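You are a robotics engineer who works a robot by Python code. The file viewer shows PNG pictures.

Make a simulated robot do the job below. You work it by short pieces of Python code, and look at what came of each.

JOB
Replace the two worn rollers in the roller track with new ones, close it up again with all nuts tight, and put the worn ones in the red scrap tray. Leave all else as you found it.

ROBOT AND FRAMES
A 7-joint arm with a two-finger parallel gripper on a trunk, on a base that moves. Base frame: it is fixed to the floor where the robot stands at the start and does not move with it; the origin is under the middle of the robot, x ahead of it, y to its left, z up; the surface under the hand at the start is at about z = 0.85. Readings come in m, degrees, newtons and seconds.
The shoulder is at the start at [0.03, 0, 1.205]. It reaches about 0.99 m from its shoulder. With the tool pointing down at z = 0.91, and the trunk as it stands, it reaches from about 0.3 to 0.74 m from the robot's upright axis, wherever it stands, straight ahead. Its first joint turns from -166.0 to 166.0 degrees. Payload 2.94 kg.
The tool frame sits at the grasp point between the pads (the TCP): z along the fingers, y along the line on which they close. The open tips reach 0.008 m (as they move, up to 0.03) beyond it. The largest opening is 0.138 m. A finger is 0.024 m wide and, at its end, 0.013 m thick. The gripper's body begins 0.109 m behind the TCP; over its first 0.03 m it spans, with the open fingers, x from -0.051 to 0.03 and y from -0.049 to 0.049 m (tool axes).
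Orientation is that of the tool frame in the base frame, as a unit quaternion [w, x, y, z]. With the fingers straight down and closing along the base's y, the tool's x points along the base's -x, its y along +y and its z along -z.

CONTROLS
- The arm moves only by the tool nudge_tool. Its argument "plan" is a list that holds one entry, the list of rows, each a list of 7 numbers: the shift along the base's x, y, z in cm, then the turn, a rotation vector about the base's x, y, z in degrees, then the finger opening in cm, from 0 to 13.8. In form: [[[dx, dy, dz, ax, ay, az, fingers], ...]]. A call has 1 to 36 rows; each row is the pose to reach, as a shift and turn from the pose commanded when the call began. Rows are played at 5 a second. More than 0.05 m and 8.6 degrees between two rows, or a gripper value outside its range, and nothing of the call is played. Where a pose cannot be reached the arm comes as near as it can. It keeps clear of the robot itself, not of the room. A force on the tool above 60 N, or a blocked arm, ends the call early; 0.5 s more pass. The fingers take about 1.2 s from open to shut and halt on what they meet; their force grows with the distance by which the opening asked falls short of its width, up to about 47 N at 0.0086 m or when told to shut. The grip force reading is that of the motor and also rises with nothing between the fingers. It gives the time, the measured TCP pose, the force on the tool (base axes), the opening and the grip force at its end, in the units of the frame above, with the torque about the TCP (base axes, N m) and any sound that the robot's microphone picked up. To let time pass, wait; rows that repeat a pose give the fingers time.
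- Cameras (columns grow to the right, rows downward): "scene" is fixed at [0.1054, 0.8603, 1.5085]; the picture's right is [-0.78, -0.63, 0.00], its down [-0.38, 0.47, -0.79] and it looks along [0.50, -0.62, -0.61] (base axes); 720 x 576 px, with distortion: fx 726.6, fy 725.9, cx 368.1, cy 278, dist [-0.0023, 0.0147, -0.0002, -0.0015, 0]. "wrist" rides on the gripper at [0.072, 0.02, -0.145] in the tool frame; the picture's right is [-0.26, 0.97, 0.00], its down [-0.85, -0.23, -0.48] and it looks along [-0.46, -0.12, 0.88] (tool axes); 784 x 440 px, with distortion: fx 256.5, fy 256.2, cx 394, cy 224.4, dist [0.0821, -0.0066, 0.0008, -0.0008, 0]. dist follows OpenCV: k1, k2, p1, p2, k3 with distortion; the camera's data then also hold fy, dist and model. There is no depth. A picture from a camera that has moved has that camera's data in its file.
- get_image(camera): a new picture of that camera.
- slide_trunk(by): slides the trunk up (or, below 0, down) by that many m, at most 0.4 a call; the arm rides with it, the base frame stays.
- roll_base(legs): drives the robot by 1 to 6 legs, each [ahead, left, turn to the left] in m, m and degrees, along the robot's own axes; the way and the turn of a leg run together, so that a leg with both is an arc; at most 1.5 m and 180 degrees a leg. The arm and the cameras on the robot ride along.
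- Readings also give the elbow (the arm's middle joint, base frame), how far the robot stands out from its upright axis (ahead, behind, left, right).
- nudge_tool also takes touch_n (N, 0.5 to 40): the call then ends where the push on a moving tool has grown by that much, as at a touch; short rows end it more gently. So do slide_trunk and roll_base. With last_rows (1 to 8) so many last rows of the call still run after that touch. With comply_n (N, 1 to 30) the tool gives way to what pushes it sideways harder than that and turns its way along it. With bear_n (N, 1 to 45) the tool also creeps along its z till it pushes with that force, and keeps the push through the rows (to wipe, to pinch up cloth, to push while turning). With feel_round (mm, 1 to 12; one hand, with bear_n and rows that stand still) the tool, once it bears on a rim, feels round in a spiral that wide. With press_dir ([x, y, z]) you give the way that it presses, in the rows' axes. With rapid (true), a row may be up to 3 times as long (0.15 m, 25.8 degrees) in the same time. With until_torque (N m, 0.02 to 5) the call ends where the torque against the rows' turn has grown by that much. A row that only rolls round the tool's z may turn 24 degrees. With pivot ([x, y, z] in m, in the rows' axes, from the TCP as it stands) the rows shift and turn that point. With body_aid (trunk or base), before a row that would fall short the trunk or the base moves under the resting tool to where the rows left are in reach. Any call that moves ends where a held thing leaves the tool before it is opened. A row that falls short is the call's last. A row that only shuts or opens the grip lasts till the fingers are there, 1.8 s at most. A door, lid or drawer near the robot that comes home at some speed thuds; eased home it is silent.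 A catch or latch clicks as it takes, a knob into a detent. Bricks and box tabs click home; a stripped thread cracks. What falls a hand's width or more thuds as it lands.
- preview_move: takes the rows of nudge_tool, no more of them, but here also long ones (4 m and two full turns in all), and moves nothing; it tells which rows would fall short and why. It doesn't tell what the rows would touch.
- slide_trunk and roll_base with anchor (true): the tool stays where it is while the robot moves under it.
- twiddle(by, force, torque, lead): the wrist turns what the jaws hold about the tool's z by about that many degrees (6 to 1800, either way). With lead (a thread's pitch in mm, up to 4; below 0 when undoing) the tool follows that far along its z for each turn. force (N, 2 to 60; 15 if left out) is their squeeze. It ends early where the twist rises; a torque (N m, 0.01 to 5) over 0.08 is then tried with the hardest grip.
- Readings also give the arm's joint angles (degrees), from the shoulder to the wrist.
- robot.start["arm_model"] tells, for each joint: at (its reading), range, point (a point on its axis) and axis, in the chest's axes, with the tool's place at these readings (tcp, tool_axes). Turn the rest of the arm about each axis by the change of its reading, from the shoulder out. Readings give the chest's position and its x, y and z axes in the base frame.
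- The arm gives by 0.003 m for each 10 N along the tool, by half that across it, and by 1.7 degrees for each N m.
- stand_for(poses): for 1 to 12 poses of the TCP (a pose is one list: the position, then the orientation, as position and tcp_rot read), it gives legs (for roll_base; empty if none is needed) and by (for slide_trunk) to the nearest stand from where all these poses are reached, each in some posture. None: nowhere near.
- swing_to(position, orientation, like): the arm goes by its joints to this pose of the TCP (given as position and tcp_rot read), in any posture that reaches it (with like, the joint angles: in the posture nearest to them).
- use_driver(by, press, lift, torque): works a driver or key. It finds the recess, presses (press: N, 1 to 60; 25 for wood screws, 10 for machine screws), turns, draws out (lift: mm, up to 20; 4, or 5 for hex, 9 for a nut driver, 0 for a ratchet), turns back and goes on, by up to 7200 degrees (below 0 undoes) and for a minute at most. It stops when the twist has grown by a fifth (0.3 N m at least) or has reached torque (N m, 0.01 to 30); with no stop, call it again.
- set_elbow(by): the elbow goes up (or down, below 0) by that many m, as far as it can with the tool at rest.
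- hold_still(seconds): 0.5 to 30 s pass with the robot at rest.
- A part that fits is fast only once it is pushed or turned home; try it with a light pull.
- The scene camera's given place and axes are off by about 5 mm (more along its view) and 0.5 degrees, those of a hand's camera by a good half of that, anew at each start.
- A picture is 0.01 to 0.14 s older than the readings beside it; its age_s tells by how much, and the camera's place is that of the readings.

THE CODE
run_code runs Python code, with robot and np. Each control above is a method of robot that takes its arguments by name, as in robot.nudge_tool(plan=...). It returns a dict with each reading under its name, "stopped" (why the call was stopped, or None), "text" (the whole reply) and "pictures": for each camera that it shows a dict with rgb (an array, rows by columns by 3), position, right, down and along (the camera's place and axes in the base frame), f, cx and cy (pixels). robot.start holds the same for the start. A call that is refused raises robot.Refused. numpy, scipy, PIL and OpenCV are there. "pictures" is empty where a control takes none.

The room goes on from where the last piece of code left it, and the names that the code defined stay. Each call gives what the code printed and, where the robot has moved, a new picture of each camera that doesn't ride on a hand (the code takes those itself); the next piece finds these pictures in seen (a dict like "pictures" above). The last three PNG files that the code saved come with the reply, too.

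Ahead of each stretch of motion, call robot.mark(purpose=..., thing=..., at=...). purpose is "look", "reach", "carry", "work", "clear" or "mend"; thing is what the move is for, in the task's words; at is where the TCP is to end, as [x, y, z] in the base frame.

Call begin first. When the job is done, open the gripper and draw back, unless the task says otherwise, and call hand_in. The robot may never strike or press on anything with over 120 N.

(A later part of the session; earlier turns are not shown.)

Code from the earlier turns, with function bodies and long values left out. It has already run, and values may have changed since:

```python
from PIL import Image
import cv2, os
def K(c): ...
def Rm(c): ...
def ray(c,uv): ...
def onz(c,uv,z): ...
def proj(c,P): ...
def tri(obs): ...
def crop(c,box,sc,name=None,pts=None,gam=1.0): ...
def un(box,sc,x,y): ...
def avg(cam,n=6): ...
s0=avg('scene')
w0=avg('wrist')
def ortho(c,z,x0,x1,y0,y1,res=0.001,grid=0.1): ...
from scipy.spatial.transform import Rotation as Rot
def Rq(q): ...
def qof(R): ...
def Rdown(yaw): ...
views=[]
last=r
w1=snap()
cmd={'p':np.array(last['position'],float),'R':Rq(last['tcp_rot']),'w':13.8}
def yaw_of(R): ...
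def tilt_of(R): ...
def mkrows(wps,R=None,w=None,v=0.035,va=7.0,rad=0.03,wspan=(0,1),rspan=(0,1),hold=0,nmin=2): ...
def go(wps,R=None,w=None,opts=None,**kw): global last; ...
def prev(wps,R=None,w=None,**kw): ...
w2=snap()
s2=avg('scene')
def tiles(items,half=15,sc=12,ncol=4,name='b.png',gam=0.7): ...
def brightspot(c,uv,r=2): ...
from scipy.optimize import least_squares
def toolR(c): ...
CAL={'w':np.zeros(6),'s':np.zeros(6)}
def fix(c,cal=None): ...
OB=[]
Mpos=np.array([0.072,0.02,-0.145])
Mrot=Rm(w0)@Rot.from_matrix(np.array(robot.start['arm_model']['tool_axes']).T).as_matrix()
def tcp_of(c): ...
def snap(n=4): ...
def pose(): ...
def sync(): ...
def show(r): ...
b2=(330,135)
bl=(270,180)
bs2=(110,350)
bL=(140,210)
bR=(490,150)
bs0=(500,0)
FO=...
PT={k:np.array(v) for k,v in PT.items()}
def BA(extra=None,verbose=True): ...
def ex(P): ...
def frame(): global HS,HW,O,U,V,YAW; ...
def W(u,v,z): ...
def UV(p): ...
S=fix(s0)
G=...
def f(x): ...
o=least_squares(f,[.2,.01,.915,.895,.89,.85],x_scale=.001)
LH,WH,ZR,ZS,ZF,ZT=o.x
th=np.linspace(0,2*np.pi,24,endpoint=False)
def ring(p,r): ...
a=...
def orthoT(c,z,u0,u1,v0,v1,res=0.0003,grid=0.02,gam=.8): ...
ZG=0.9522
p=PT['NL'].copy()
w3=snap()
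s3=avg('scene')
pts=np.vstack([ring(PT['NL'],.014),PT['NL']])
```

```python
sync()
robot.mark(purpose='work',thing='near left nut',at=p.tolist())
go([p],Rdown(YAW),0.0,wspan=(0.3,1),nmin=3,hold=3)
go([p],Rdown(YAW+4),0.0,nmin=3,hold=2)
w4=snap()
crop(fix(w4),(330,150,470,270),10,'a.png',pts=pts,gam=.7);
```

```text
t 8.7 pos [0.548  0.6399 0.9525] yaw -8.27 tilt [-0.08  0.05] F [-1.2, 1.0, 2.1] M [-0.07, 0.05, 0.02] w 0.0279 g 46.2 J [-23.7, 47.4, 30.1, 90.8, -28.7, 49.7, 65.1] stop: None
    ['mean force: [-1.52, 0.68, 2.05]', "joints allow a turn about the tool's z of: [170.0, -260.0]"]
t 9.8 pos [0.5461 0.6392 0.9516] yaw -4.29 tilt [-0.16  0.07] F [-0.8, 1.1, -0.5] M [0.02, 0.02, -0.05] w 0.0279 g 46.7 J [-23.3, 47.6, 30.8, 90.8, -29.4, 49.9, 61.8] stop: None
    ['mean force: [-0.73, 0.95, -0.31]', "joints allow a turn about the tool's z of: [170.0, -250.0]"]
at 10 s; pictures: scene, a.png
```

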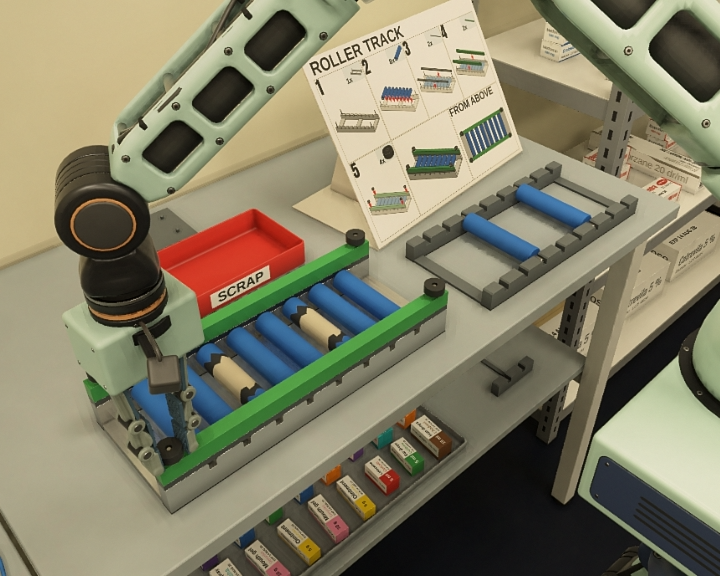

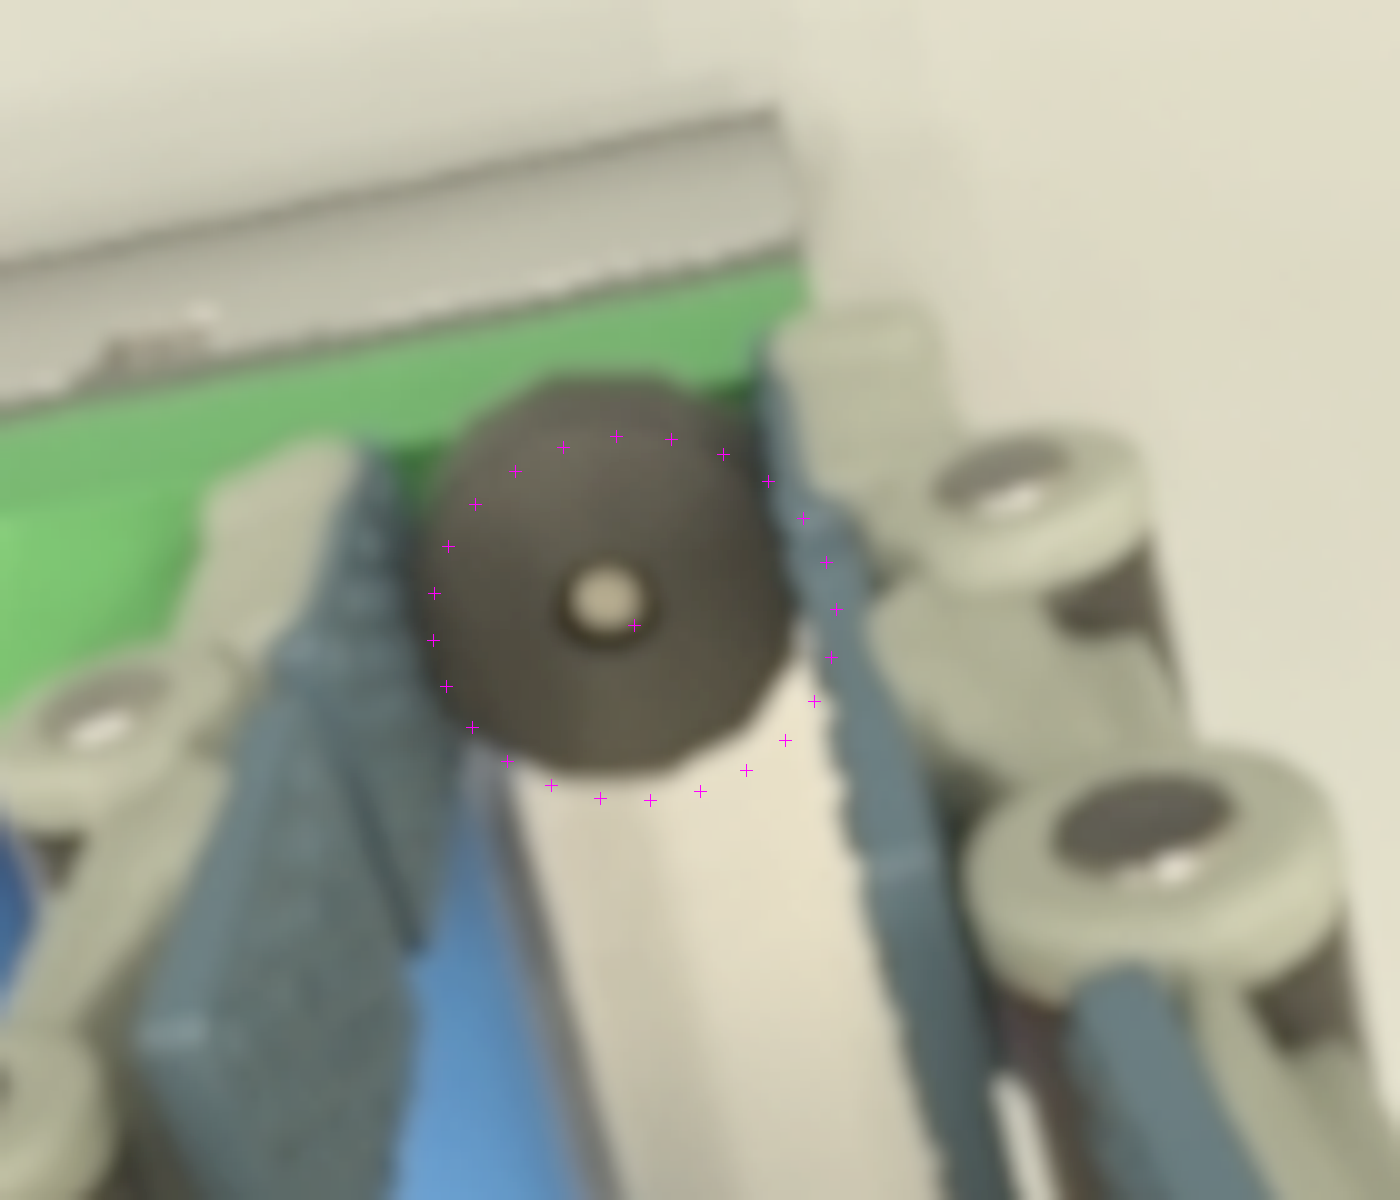

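```python
s4=avg('scene')
def shift(a,b,box):
    x0,y0,x1,y1=box
    A=cv2.cvtColor(a['rgb'],cv2.COLOR_RGB2GRAY).astype(np.float32); B=cv2.cvtColor(b['rgb'],cv2.COLOR_RGB2GRAY).astype(np.float32)
    M=np.array([[1,0,x0],[0,1,y0]],np.float32)
    cc,M=cv2.findTransformECC(A[y0:y1,x0:x1],B,M,cv2.MOTION_TRANSLATION,(3,100,1e-6),None,3)
    return np.round([M[0,2]-x0,M[1,2]-y0,cc],3)
for n,b in [('frameNL',(158,490,200,520)),('frameNR',(415,270,455,340)),('FR',(340,225,375,260)),('rack',(470,270,520,315)),('base',(580,440,680,520))]:
    print(n,shift(s0,s4,b) if n!='base' else '',shift(s3,s4,b))
for i in range(3): print(pose()[0])
print(last['text'])
d=np.clip(128+2*(s4['rgb'].astype(int)-s3['rgb']),0,255).astype(np.uint8)
Image.fromarray(d).resize((1440,1152),Image.BICUBIC).save('a.png')
```

```text
frameNL [ 0.298 -0.067  0.986] [ 0.018 -0.003  0.998]
frameNR [-0.115  0.064  0.993] [-0.028  0.012  1.   ]
FR [-0.005 -0.082  0.998] [-0.022 -0.019  1.   ]
rack [-0.018 -0.028  0.996] [-0.01  -0.001  1.   ]
base  [-0.037  0.141  1.   ]
[0.5461 0.6392 0.9516]
[0.5461 0.6392 0.9516]
[0.5461 0.6392 0.9516]
t: 9.8
position: [0.5492, 0.6405, 0.9506]
tcp_rot: [-0.001, 0.038, 0.999, 0.0]
ft_force: [-0.8, 1.1, -0.5]
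mean force: [-0.73, 0.95, -0.31]
moment: [0.02, 0.02, -0.05]
width: 0.0279
gripper_force: 46.7
joint angles: [-23.3, 47.6, 30.8, 90.8, -29.4, 49.9, 61.8]
elbow: [0.381, 0.4071, 1.4286]
joints allow a turn about the tool's z of: [170.0, -250.0]
trunk travel left (down, up): [-0.425, 0.029]
robot x, y, heading: [0.0808, 0.3146, -8.1]
stands out: [0.472, 0.283, 0.434, 0.283]
chest position: [0.0807, 0.3174, 1.2048]
chest axes: [[0.9909, -0.1344, 0.0001], [0.1344, 0.9909, -0.0001], [0.0, 0.0001, 1.0]]
at 10 s; pictures: a.png
```

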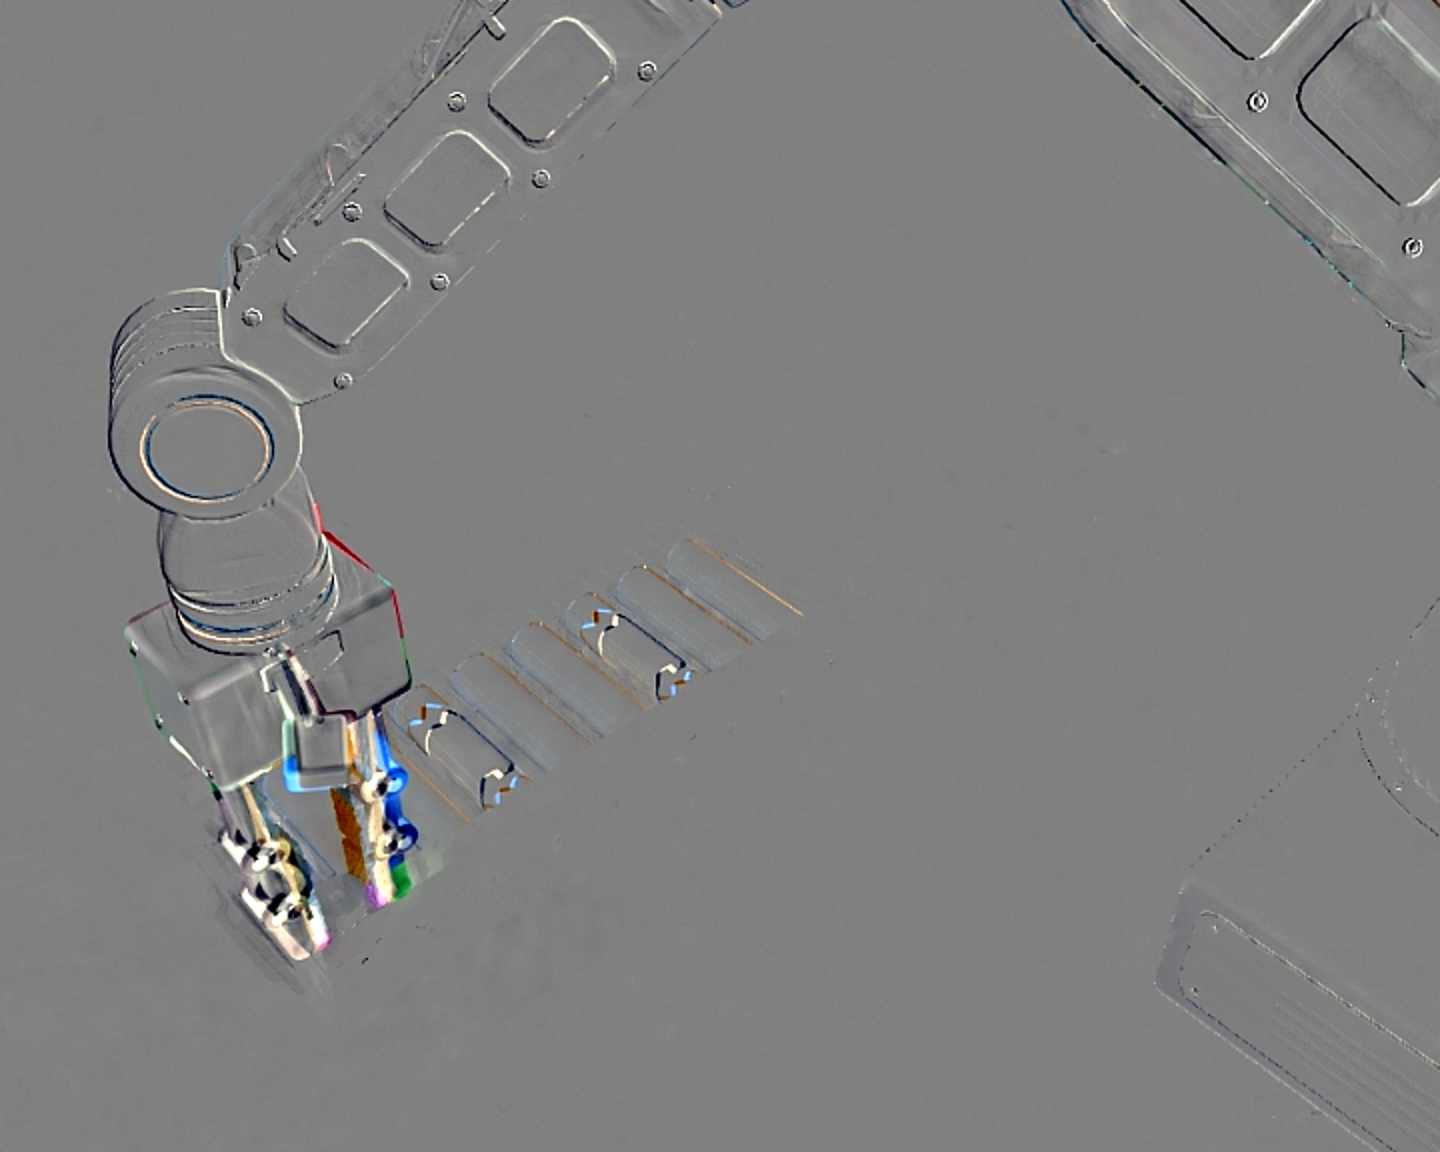

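```python
def tw(**kw):
    global last
    r=robot.twiddle(**kw); last=r; show(r); print('    read',r['position'],'yaw %.2f'%yaw_of(Rq(r['tcp_rot']))); return r
robot.mark(purpose='work',thing='near left nut',at=(p+[0,0,.005]).tolist())
r=tw(by=-1800,force=15,torque=0.8,lead=-1.0)
w5=snap(); s5=avg('scene')
crop(fix(w5),(300,120,500,300),7,'a.png',pts=pts,gam=.7);
crop(fix(s5),(110,380,240,500),10,'b.png',pts=pts,gam=.7);
```

```text
t 82.3 pos [0.5481 0.6405 0.9549] yaw -134.53 tilt [-0.35  0.01] F [0.0, 0.2, -0.9] M [0.0, -0.02, 0.0] w 0.041 g 0.0 J [-10.7, 56.2, 52.2, 90.6, -49.6, 59.2, -155.6] stop: None
    ['mean force: [-0.21, 0.0, 0.03]', 'fingers rolled: -1130.0', 'strokes: 7']
    read [0.5473, 0.6395, 0.9544] yaw -134.46
at 82 s; pictures: scene, a.png, b.png
```

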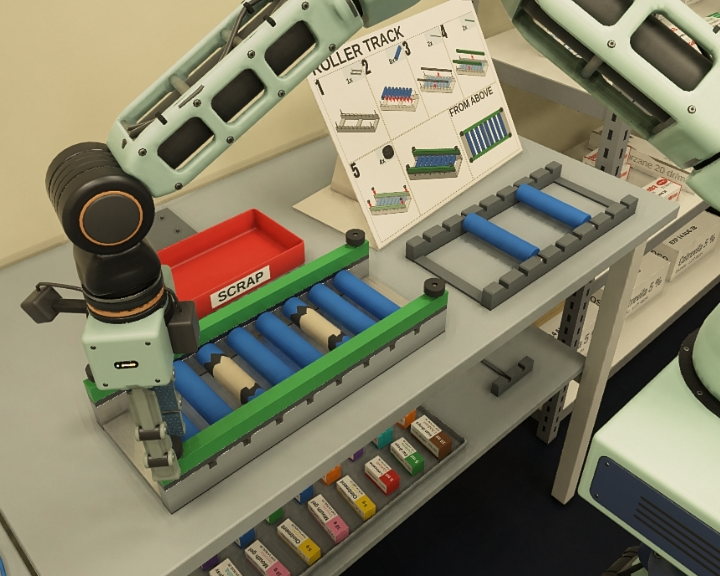

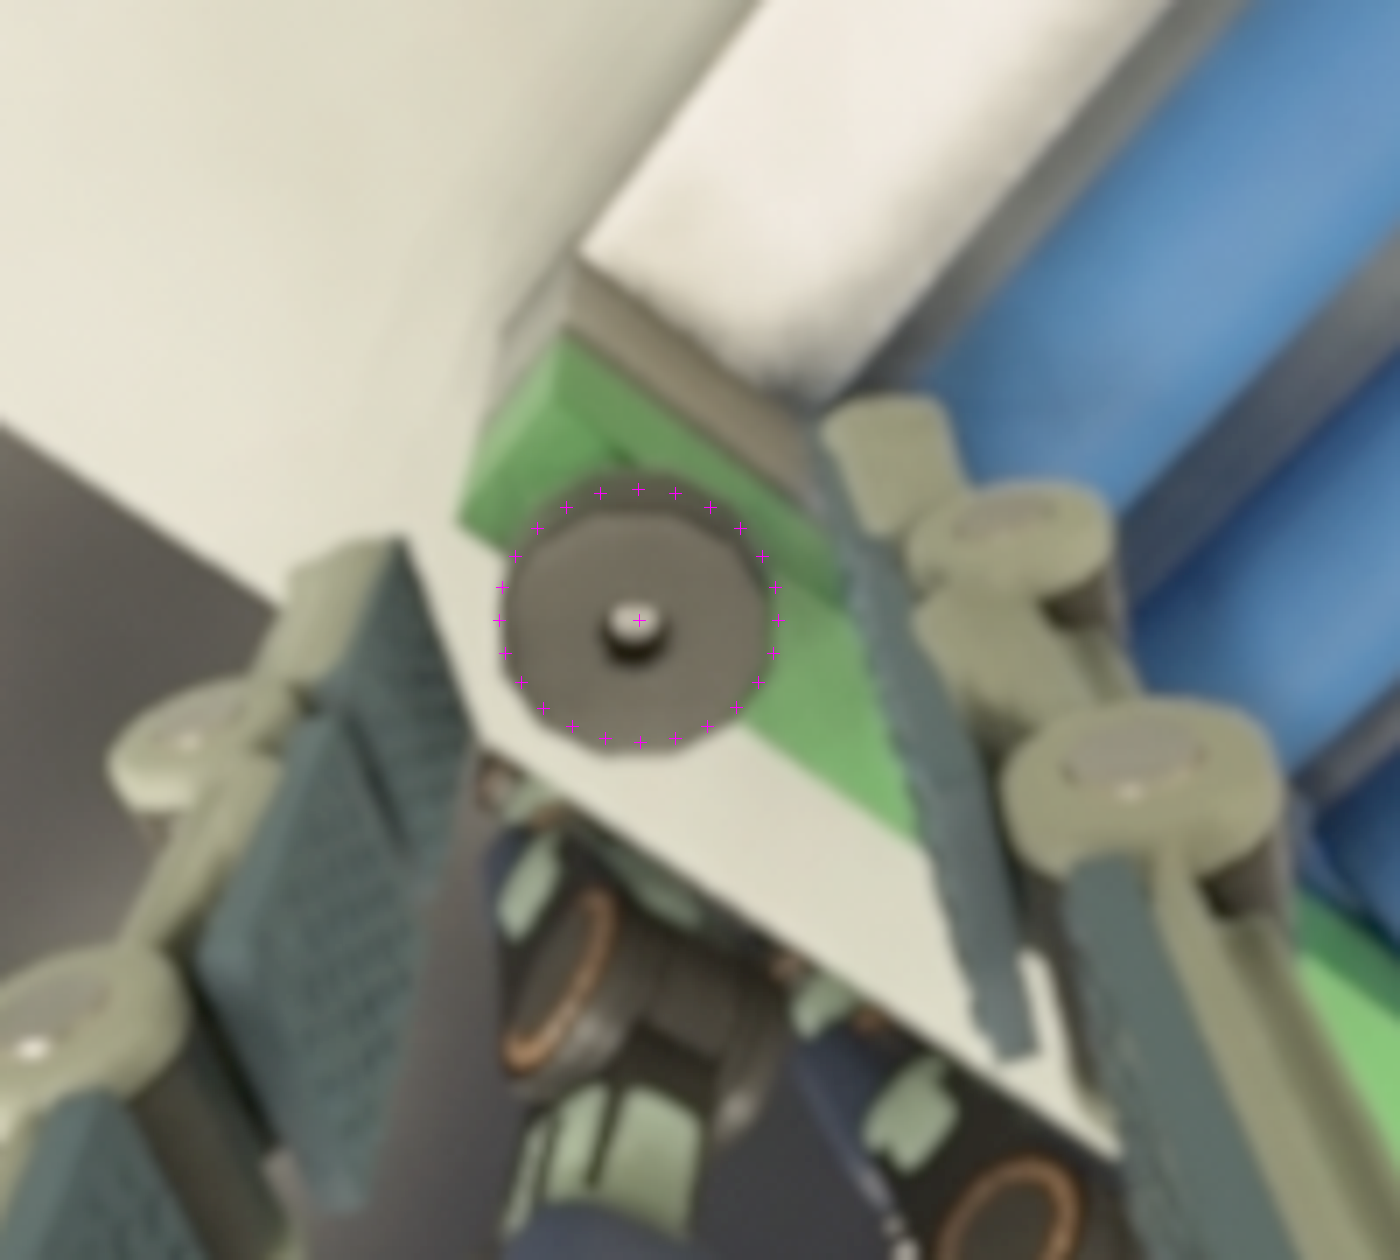

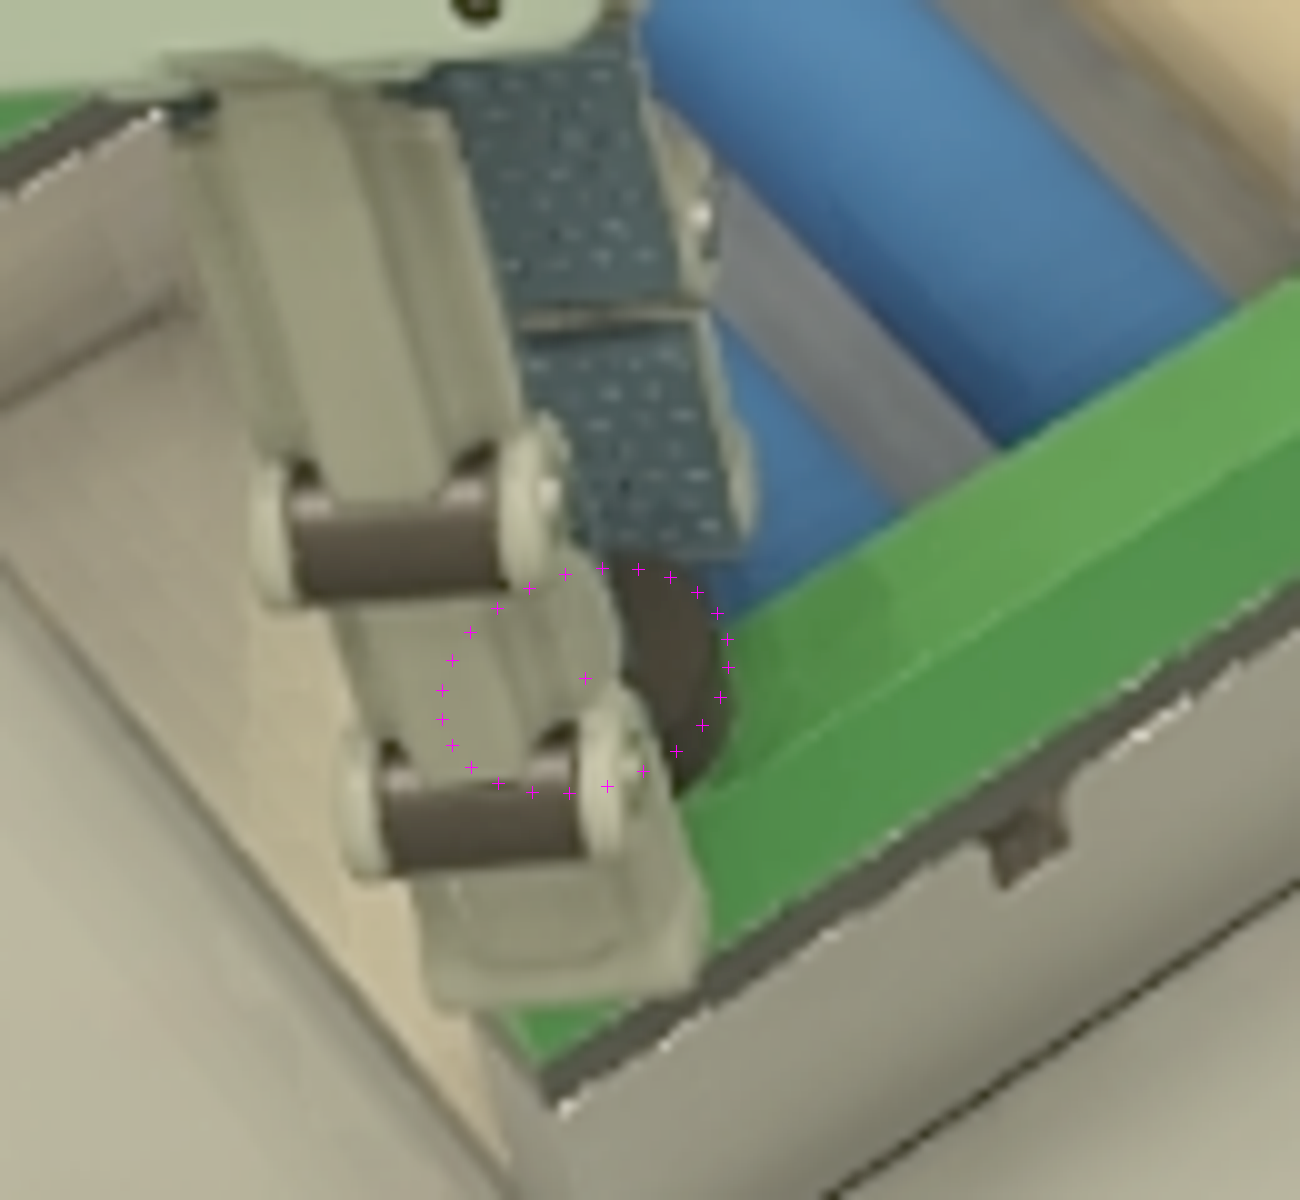

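```python
print(r['text'])
r=tw(by=-1800,force=15,torque=0.8,lead=-1.0)
w6=snap(); s6=avg('scene')
crop(fix(w6),(300,120,500,300),7,'a.png',pts=pts,gam=.7);
crop(fix(s6),(110,380,240,500),10,'b.png',pts=pts,gam=.7);
```

```text
t: 82.3
position: [0.5473, 0.6395, 0.9544]
tcp_rot: [-0.002, 0.922, 0.387, -0.003]
ft_force: [0.0, 0.2, -0.9]
mean force: [-0.21, 0.0, 0.03]
moment: [0.0, -0.02, 0.0]
width: 0.041
gripper_force: 0.0
joint angles: [-10.7, 56.2, 52.2, 90.6, -49.6, 59.2, -155.6]
elbow: [0.4207, 0.357, 1.391]
trunk travel left (down, up): [-0.425, 0.029]
robot x, y, heading: [0.0808, 0.3146, -8.1]
stands out: [0.503, 0.283, 0.45, 0.283]
chest position: [0.0807, 0.3173, 1.2048]
chest axes: [[0.9909, -0.1344, 0.0], [0.1344, 0.9909, 0.0], [0.0, 0.0, 1.0]]
fingers rolled: -1130.0
strokes: 7
t 109.4 pos [0.549  0.6405 0.9602] yaw -134.23 tilt [-0.24 -0.53] F [-0.2, -0.2, 0.3] M [0.01, 0.02, -0.03] w 0.0278 g 46.9 J [-11.8, 54.9, 50.7, 90.1, -47.8, 59.3, -156.8] stop: it has come off its thread and is still held
    ['fingers rolled: -360.0', 'strokes: 3', 'stopped: it has come off its thread and is still held']
    read [0.5496, 0.6412, 0.96] yaw -134.35
at 109 s; pictures: scene, a.png, b.png
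```

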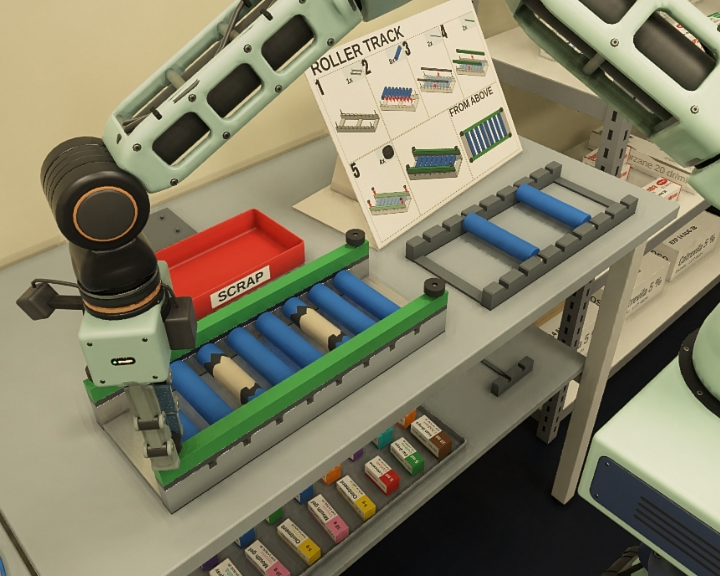

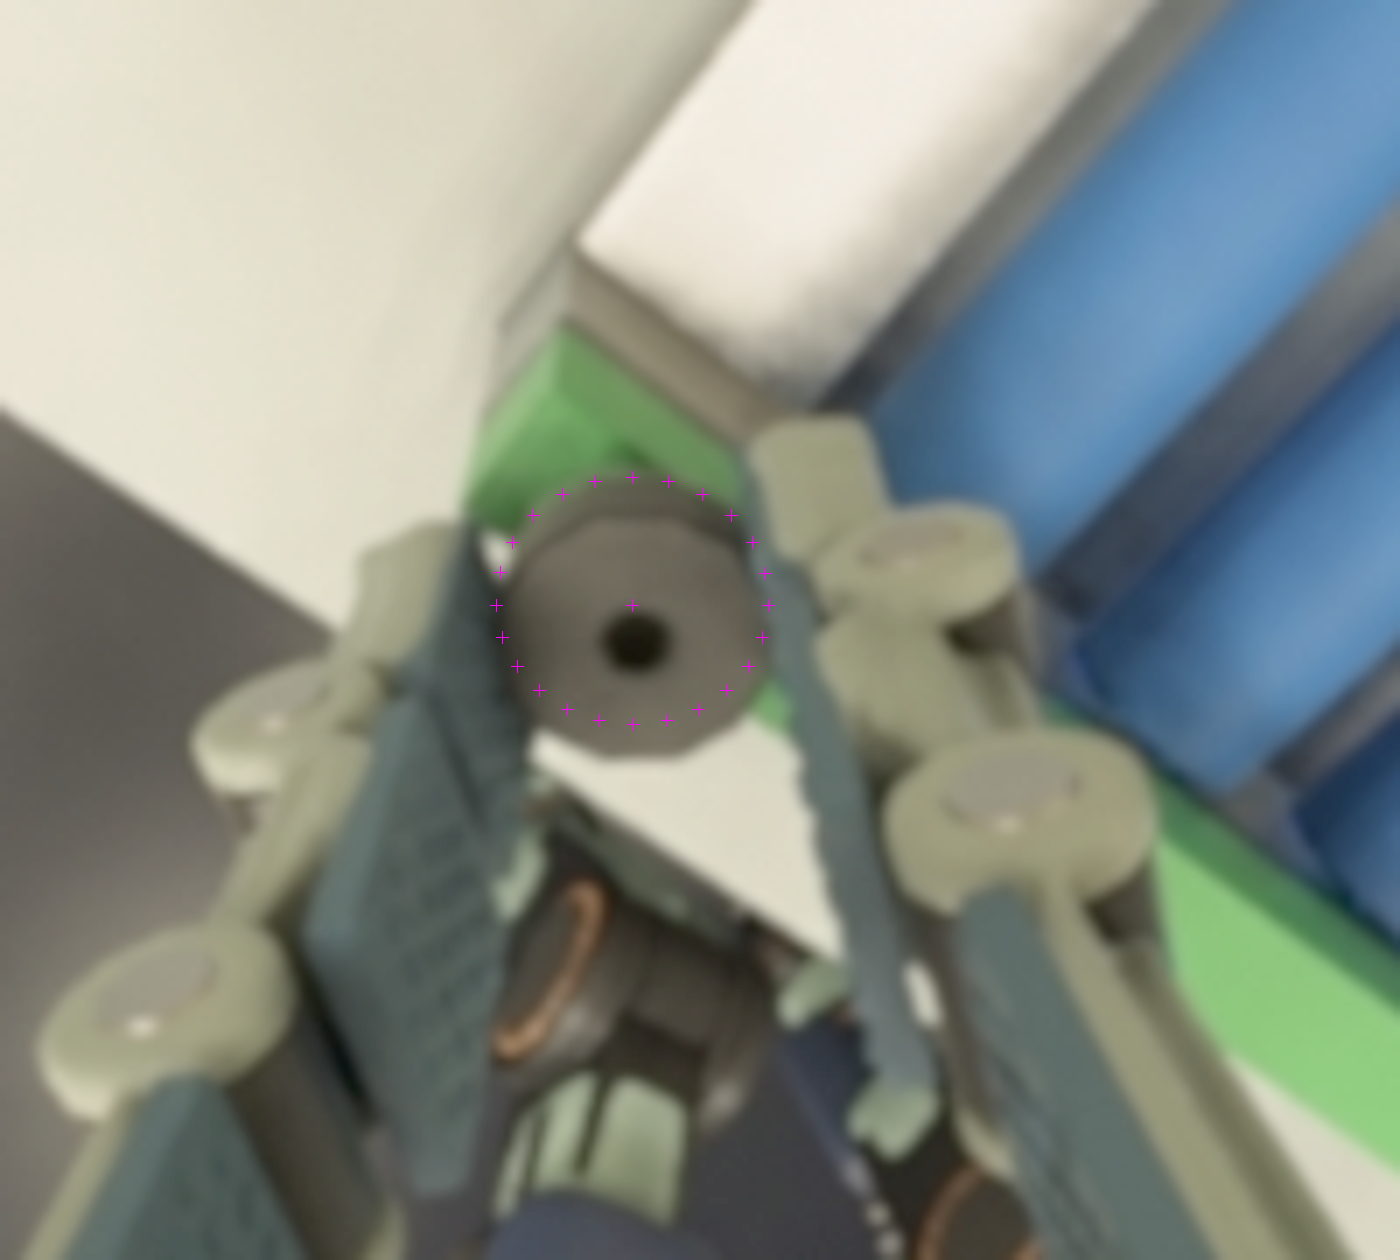

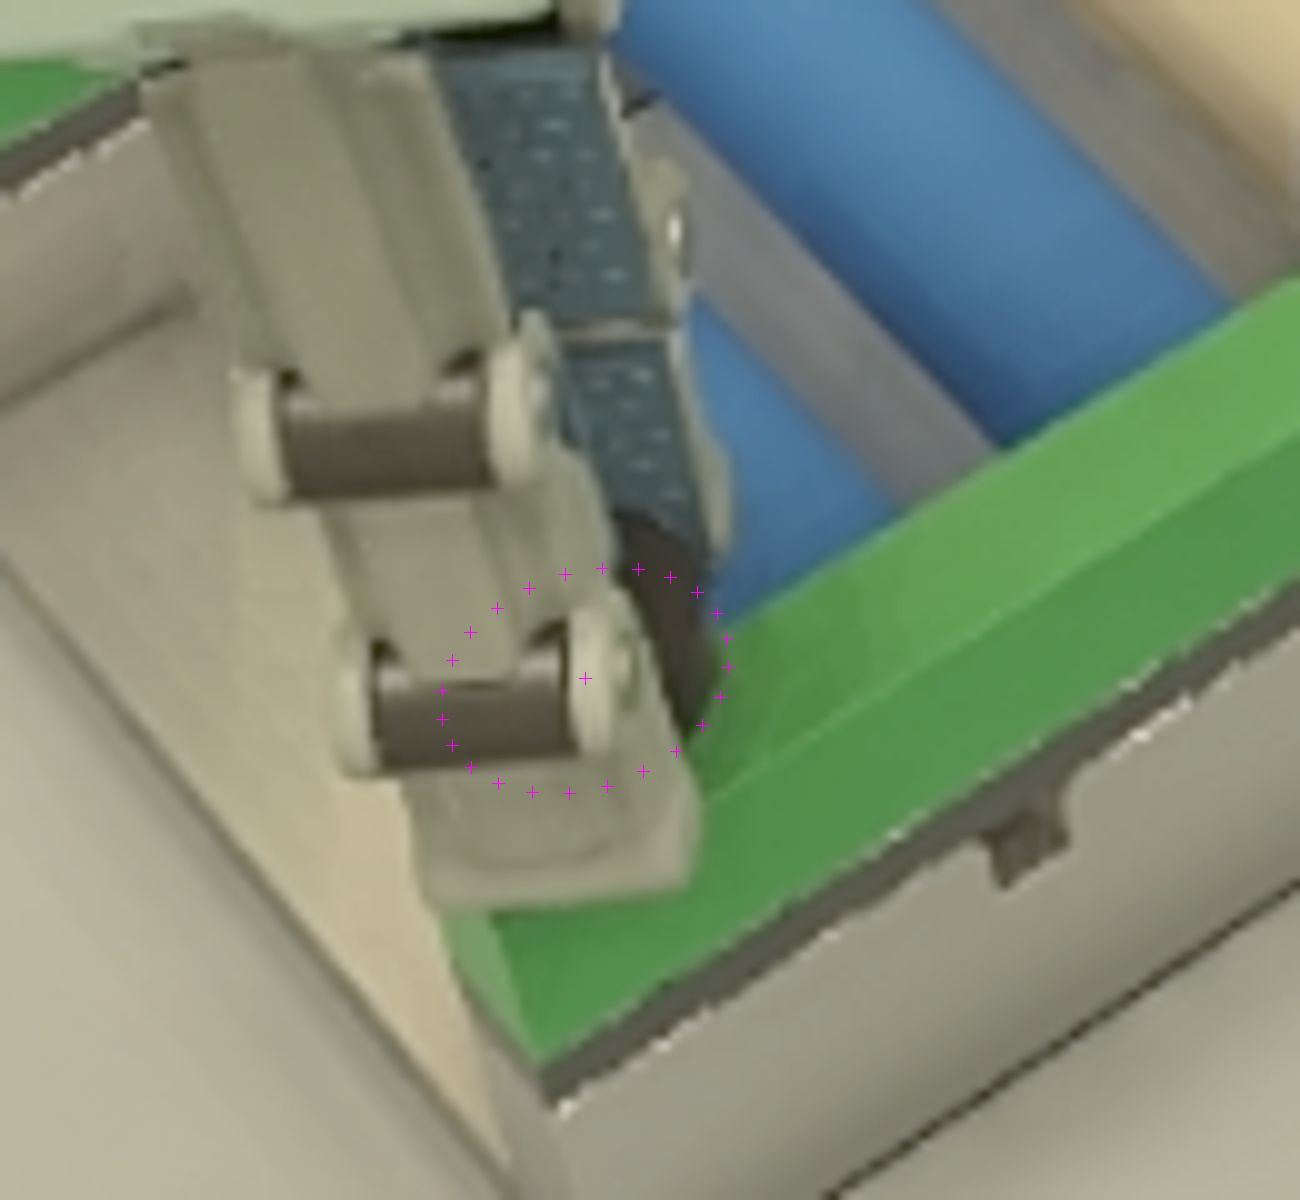

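```python
def est():
    p1,R1=pose(); p2=np.array(last['position']); R2=Rq(last['tcp_rot'])
    return (p1+p2)/2,Rot.concatenate([R1,R2]).mean()
def sync(level=True):
    p,R=est(); cmd['p']=p; cmd['R']=Rdown(yaw_of(R)) if level else R
def show(r):
    p,R=est()
    print('t',r['t'],'est',p,'uv',np.round(UV(p)*1000,1),'cmd',np.round(UV(cmd['p'])*1000,1),'yaw %.2f'%yaw_of(R),'tilt',np.round(tilt_of(R),2),'F',r['ft_force'],'M',r['moment'],'w',r['width'],'g',r['gripper_force'],'J',r['joint angles'],'stop:',r['stopped'])
    extra=[l for l in r['text'].split('\n') if l.split(':')[0] not in ('t','position','tcp_rot','ft_force','moment','width','gripper_force','joint angles','elbow','trunk travel left (down, up)','robot x, y, heading','stands out','chest position','chest axes',"joints allow a turn about the tool's z of",'stopped')]
    if extra: print('   ',extra)
sync(); cmd['w']=0.0
PARK={'NL':W(.27,-.05,0),'FL':W(.27,.05,0),'NR':W(-.25,-.06,0),'FR':W(-.25,.02,0)}
Z=lambda p,z: np.array([p[0],p[1],z])
q=PARK['NL']
robot.mark(purpose='carry',thing='near left nut',at=Z(q,.882).tolist())
c=cmd['p'].copy()
go([Z(c,.995),Z(q,.995),Z(q,.890)],Rdown(YAW+130),rad=.02,rspan=(.12,.85),va=8.3)
go([Z(q,.878)],opts=dict(touch_n=3),v=.003)
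w7=snap(); s7=avg('scene')
crop(fix(w7),(300,120,500,300),7,'a.png',gam=.7);
crop(fix(s7),(50,400,240,560),8,'b.png',gam=.7);
```

```text
t 113.7 est [0.5843 0.7125 0.8894] uv [268.9 -50.1 889.4] cmd [270. -50. 890.] yaw 122.24 tilt [-0.29  0.3 ] F [-0.9, 0.3, 0.3] M [0.01, 0.0, 0.03] w 0.0278 g 46.5 J [-32.4, 62.9, 27.5, 69.8, -29.9, 54.2, -65.5] stop: None
t 115.6 est [0.5831 0.7139 0.8813] uv [270.1 -51.5 881.3] cmd [270.1 -51.5 881.3] yaw 122.21 tilt [-0.28  0.3 ] F [0.2, 0.4, 0.6] M [-0.03, 0.0, 0.0] w 0.0278 g 46.4 J [-32.8, 63.8, 27.3, 69.5, -30.1, 53.6, -65.3] stop: stopped in row 7: the force on the tool changed by as much as was asked; the commanded pose now lies on the row's line, as far along as the tool got
    ["stopped in row 7: the force on the tool changed by as much as was asked; the commanded pose now lies on the row's line, as far along as the tool got"]
at 116 s; pictures: scene, a.png, b.png
```

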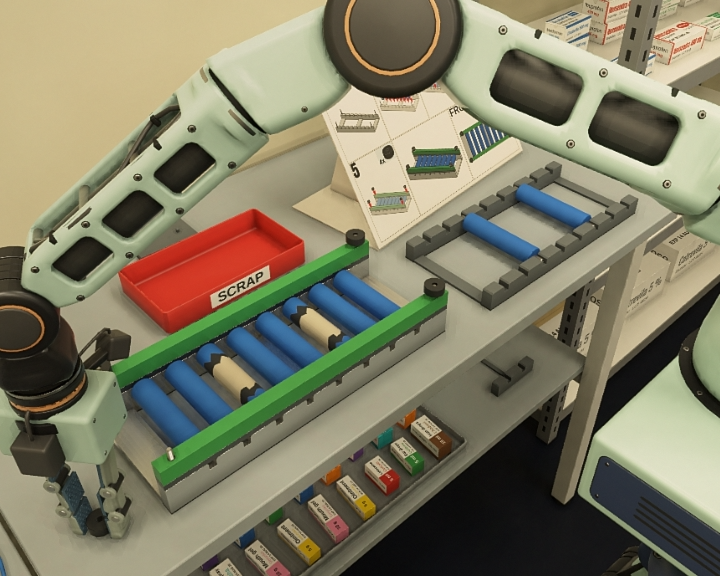

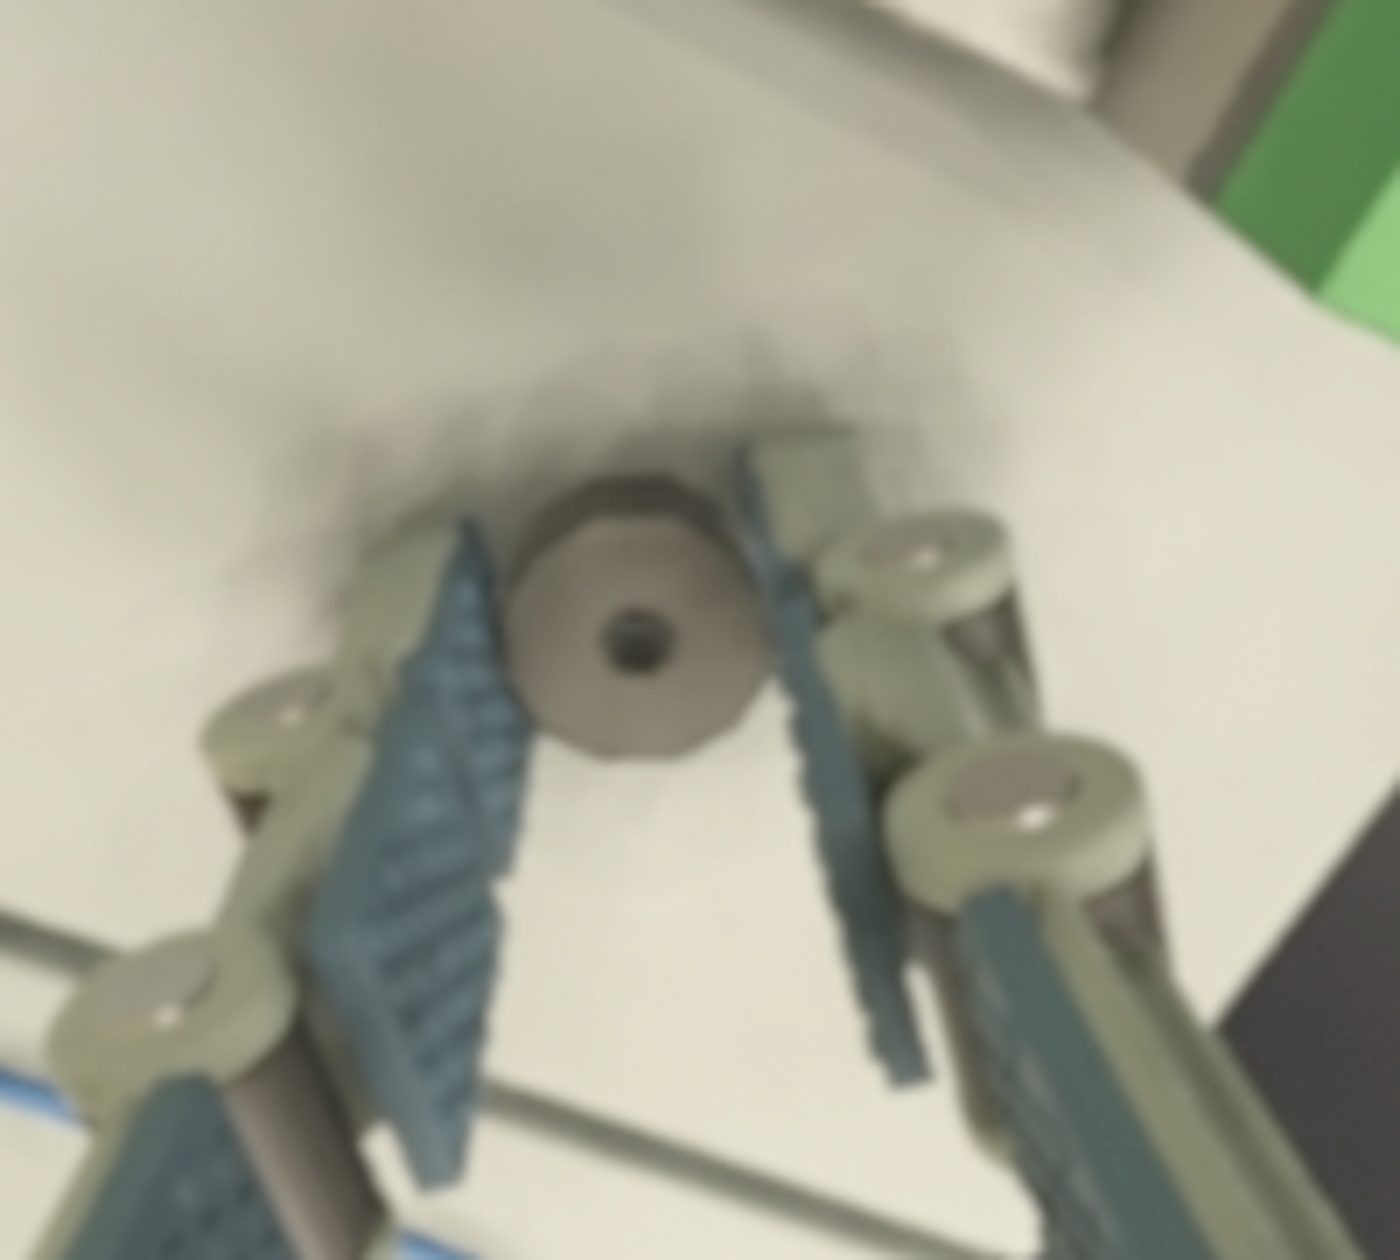

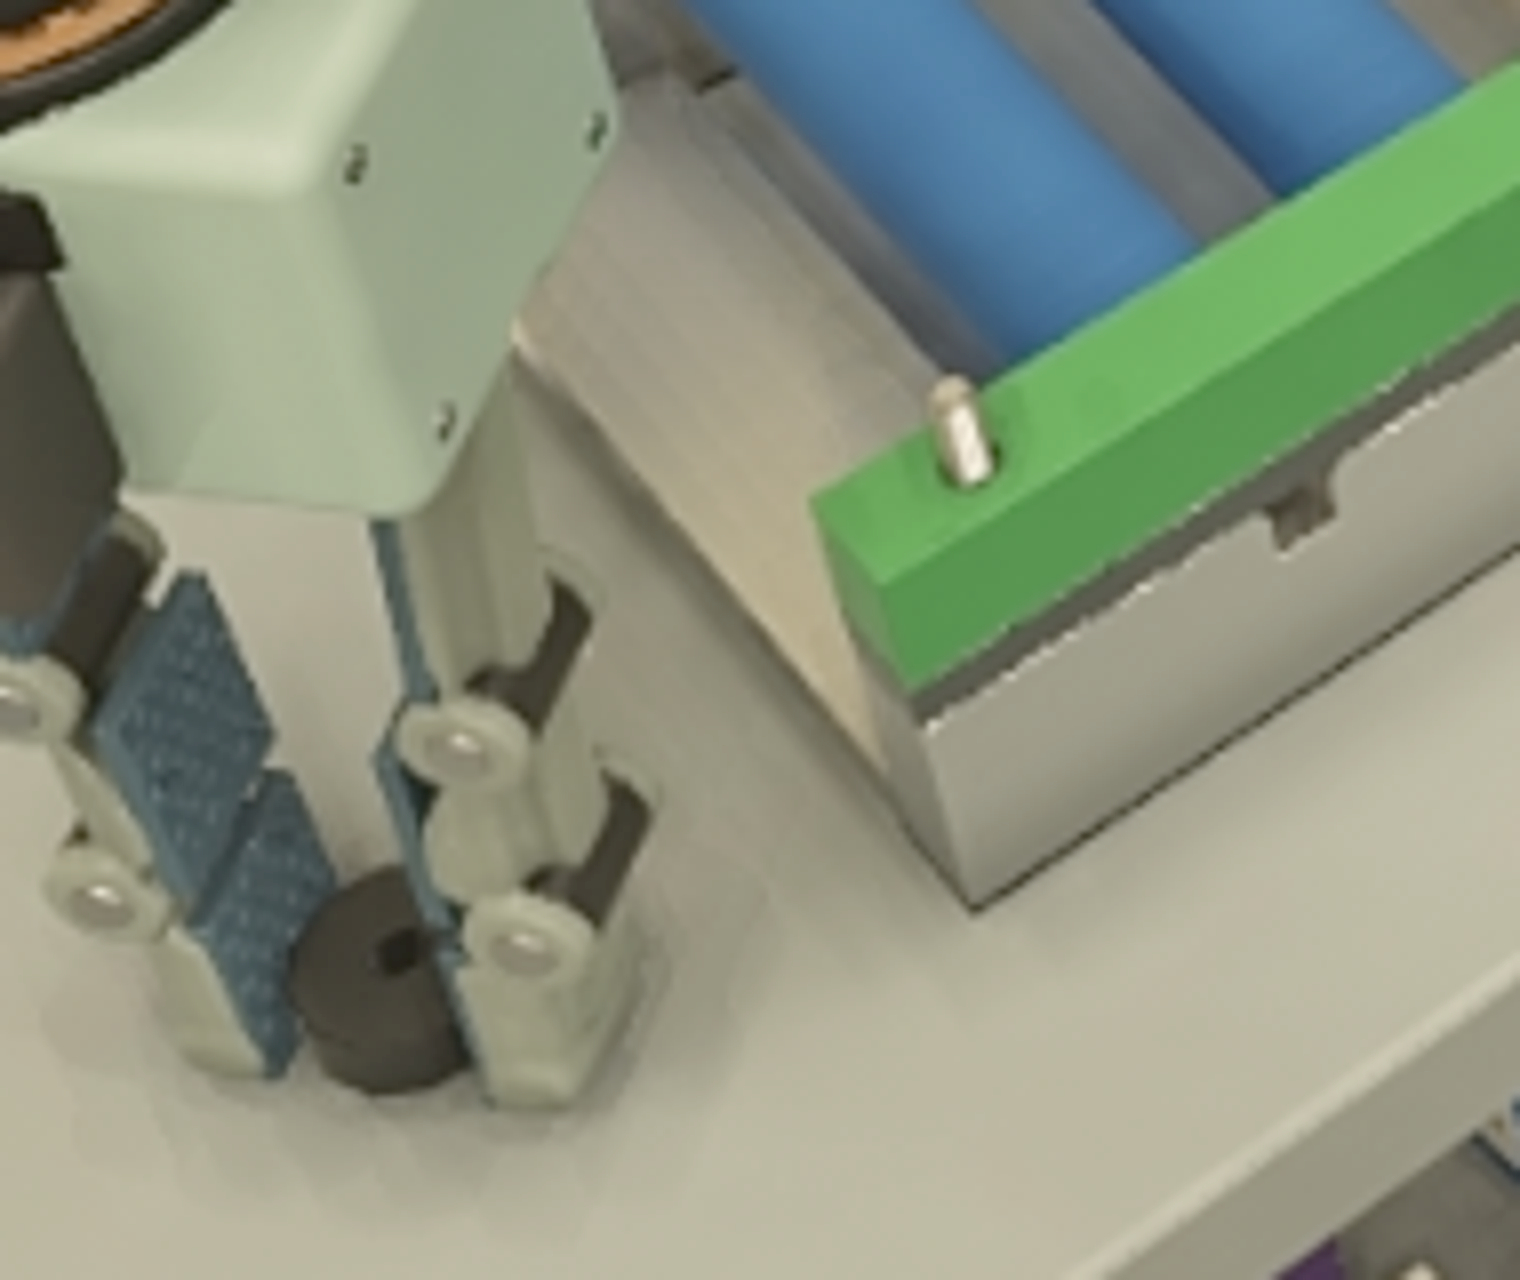

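```python
from scipy.ndimage import map_coordinates, gaussian_filter1d
from scipy.spatial import ConvexHull
def go(wps,R=None,w=None,opts=None,**kw):
    global last
    p0=cmd['p'].copy()
    rows,p,R,w=mkrows(wps,R,w,**kw)
    r=robot.nudge_tool(plan=[rows],**(opts or {})); last=r
    cmd['w']=w
    if r['stopped']:
        if 'on the row' in r['stopped'] and len(wps)==1 and np.linalg.norm(p-p0)>1e-4:
            d=(p-p0)/np.linalg.norm(p-p0); t=(est()[0]-p0)@d; cmd['p']=p0+d*t
            if (R*cmd['R'].inv()).magnitude()>0.005: cmd['R']=Rdown(yaw_of(est()[1]))
        else: sync()
    else: cmd['p']=p; cmd['R']=R
    show(r); return r
def edge_search(c,uv,nrm,rng=3.0,sign=0):
    t=np.arange(-rng-1.5,rng+1.51,0.25); P=uv[:,None,:]+nrm[:,None,:]*t[None,:,None]
    I=np.stack([map_coordinates(c['rgb'][...,k].astype(float),[P[...,1],P[...,0]],order=1,mode='nearest') for k in range(3)],-1)
    D=gaussian_filter1d(I,2.0,axis=1,order=1)*4
    g=np.linalg.norm(D,axis=2)
    if sign: g=g*(np.sign(D.sum(2))==sign)
    g[:,:6]=0; g[:,-6:]=0
    i=g.argmax(1); ar=np.arange(len(i)); i=np.clip(i,1,len(t)-2)
    a,b,cc=g[ar,i-1],g[ar,i],g[ar,i+1]; den=a-2*b+cc; off=np.where(np.abs(den)>1e-9,0.5*(a-cc)/np.where(np.abs(den)>1e-9,den,1),0)
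    ok=(a>0)&(cc>0)
    return t[i]+np.clip(off,-1,1)*0.25,b*ok
def camcmd(c,p=None,R=None):
    """wrist picture placed at the commanded (or given) tool pose"""
    d=dict(c); p=cmd['p'] if p is None else p; Rt=(cmd['R'] if R is None else R).as_matrix(); k=CAL['w']
    d['position']=p+Rt@(Mpos+k[:3]); d['right'],d['down'],d['along']=Mrot@Rot.from_rotvec(k[3:]).as_matrix().T@Rt.T; return d
def nutfit(C,g,r=.0137,h=.0102,name=None,rngs=(6,3,2,1.5),mask=None):
    g=np.array(g,float); a=np.linspace(0,2*np.pi,72,endpoint=False); rg=r*np.c_[np.cos(a),np.sin(a),0*a]
    L=np.vstack([rg,rg-[0,0,h]]); b=0
    for rng in rngs:
        uv=proj(C,g+L); hv=ConvexHull(uv).vertices; Lh=L[hv]; u=uv[hv]
        tg=np.roll(u,-1,0)-np.roll(u,1,0); n=np.c_[tg[:,1],-tg[:,0]]; n/=np.linalg.norm(n,axis=1)[:,None]; n*=np.sign(((u-u.mean(0))*n).sum(1))[:,None]
        d,s=edge_search(C,u+n*b,n,rng,sign=1); E=u+n*(d+b)[:,None]; ok=s>6
        if mask is not None: ok&=mask(Lh)
        f=lambda x:np.r_[(((proj(C,g+[x[0],x[1],0]+Lh)-E)*n).sum(1)+x[2])[ok],x[2]*1.0]
        o=least_squares(f,[0,0,b],x_scale=[.001,.001,1],loss='cauchy',f_scale=0.4); g[:2]+=o.x[:2]; b=o.x[2]
    if name:
        cu=proj(C,g)[0]; box=(int(cu[0])-45,int(cu[1])-45,int(cu[0])+45,int(cu[1])+45)
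        A=crop(C,box,9,pts=np.vstack([g,g+rg[::6]]),gam=.7)
        for e in E[ok]: cv2.circle(A,(int((e[0]-box[0]+.5)*9),int((e[1]-box[1]+.5)*9)),2,(255,255,0),-1)
        Image.fromarray(A).save(name)
    return g,round(b,2),int(ok.sum()),round(float(np.median(np.abs(o.fun))),2)
print(nutfit(S,PT['NL']),PT['NL'])
print(nutfit(fix(w3),PT['NL']))
cmd['p']=Z(PARK['NL'],0.8815)
robot.mark(purpose='clear',thing='near left nut',at=Z(cmd['p'],.94).tolist())
go([cmd['p']],w=4.0,nmin=2)
robot.mark(purpose='reach',thing='far left nut',at=Z(PT['FL'],.985).tolist())
c=cmd['p'].copy()
go([Z(c,1.0),Z(PT['FL'],1.0),Z(PT['FL'],.980)],Rdown(YAW+45),rad=.04,rspan=(.1,.9),va=8.3)
w8=snap()
g=nutfit(camcmd(w8),PT['FL'],name='a.png'); print(g,(g[0]-PT['FL'])*1000)
s8=avg('scene')
```

```text
(array([0.5482, 0.6402, 0.9345]), np.float64(-0.02), 74, 0.12) [0.548  0.6403 0.9345]
(array([0.5485, 0.6398, 0.9345]), np.float64(0.04), 65, 0.16)
t 116.3 est [0.5831 0.7121 0.8807] uv [268.4 -51.2 880.7] cmd [270.  -50.  881.5] yaw 122.24 tilt [-0.32  0.23] F [-0.7, -0.3, 0.1] M [-0.02, -0.02, -0.01] w 0.0404 g 0.0 J [-32.7, 63.6, 27.3, 69.8, -30.1, 53.5, -65.2] stop: None
    ['mean force: [-0.11, 0.12, -0.01]']
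t 119.8 est [0.699  0.6185 0.9799] uv [192.   76.7 979.9] cmd [192.3  75.9 980. ] yaw 36.96 tilt [0.2  0.41] F [0.3, 0.0, 0.0] M [0.0, 0.02, -0.01] w 0.0404 g 0.0 J [-29.7, 59.7, 11.8, 54.1, -10.7, 66.7, -4.6] stop: None
(array([0.6977, 0.6181, 0.9345]), np.float64(-0.19), 70, 0.14) [-0.5093 -0.7691  0.    ]
at 120 s; pictures: scene, a.png
```

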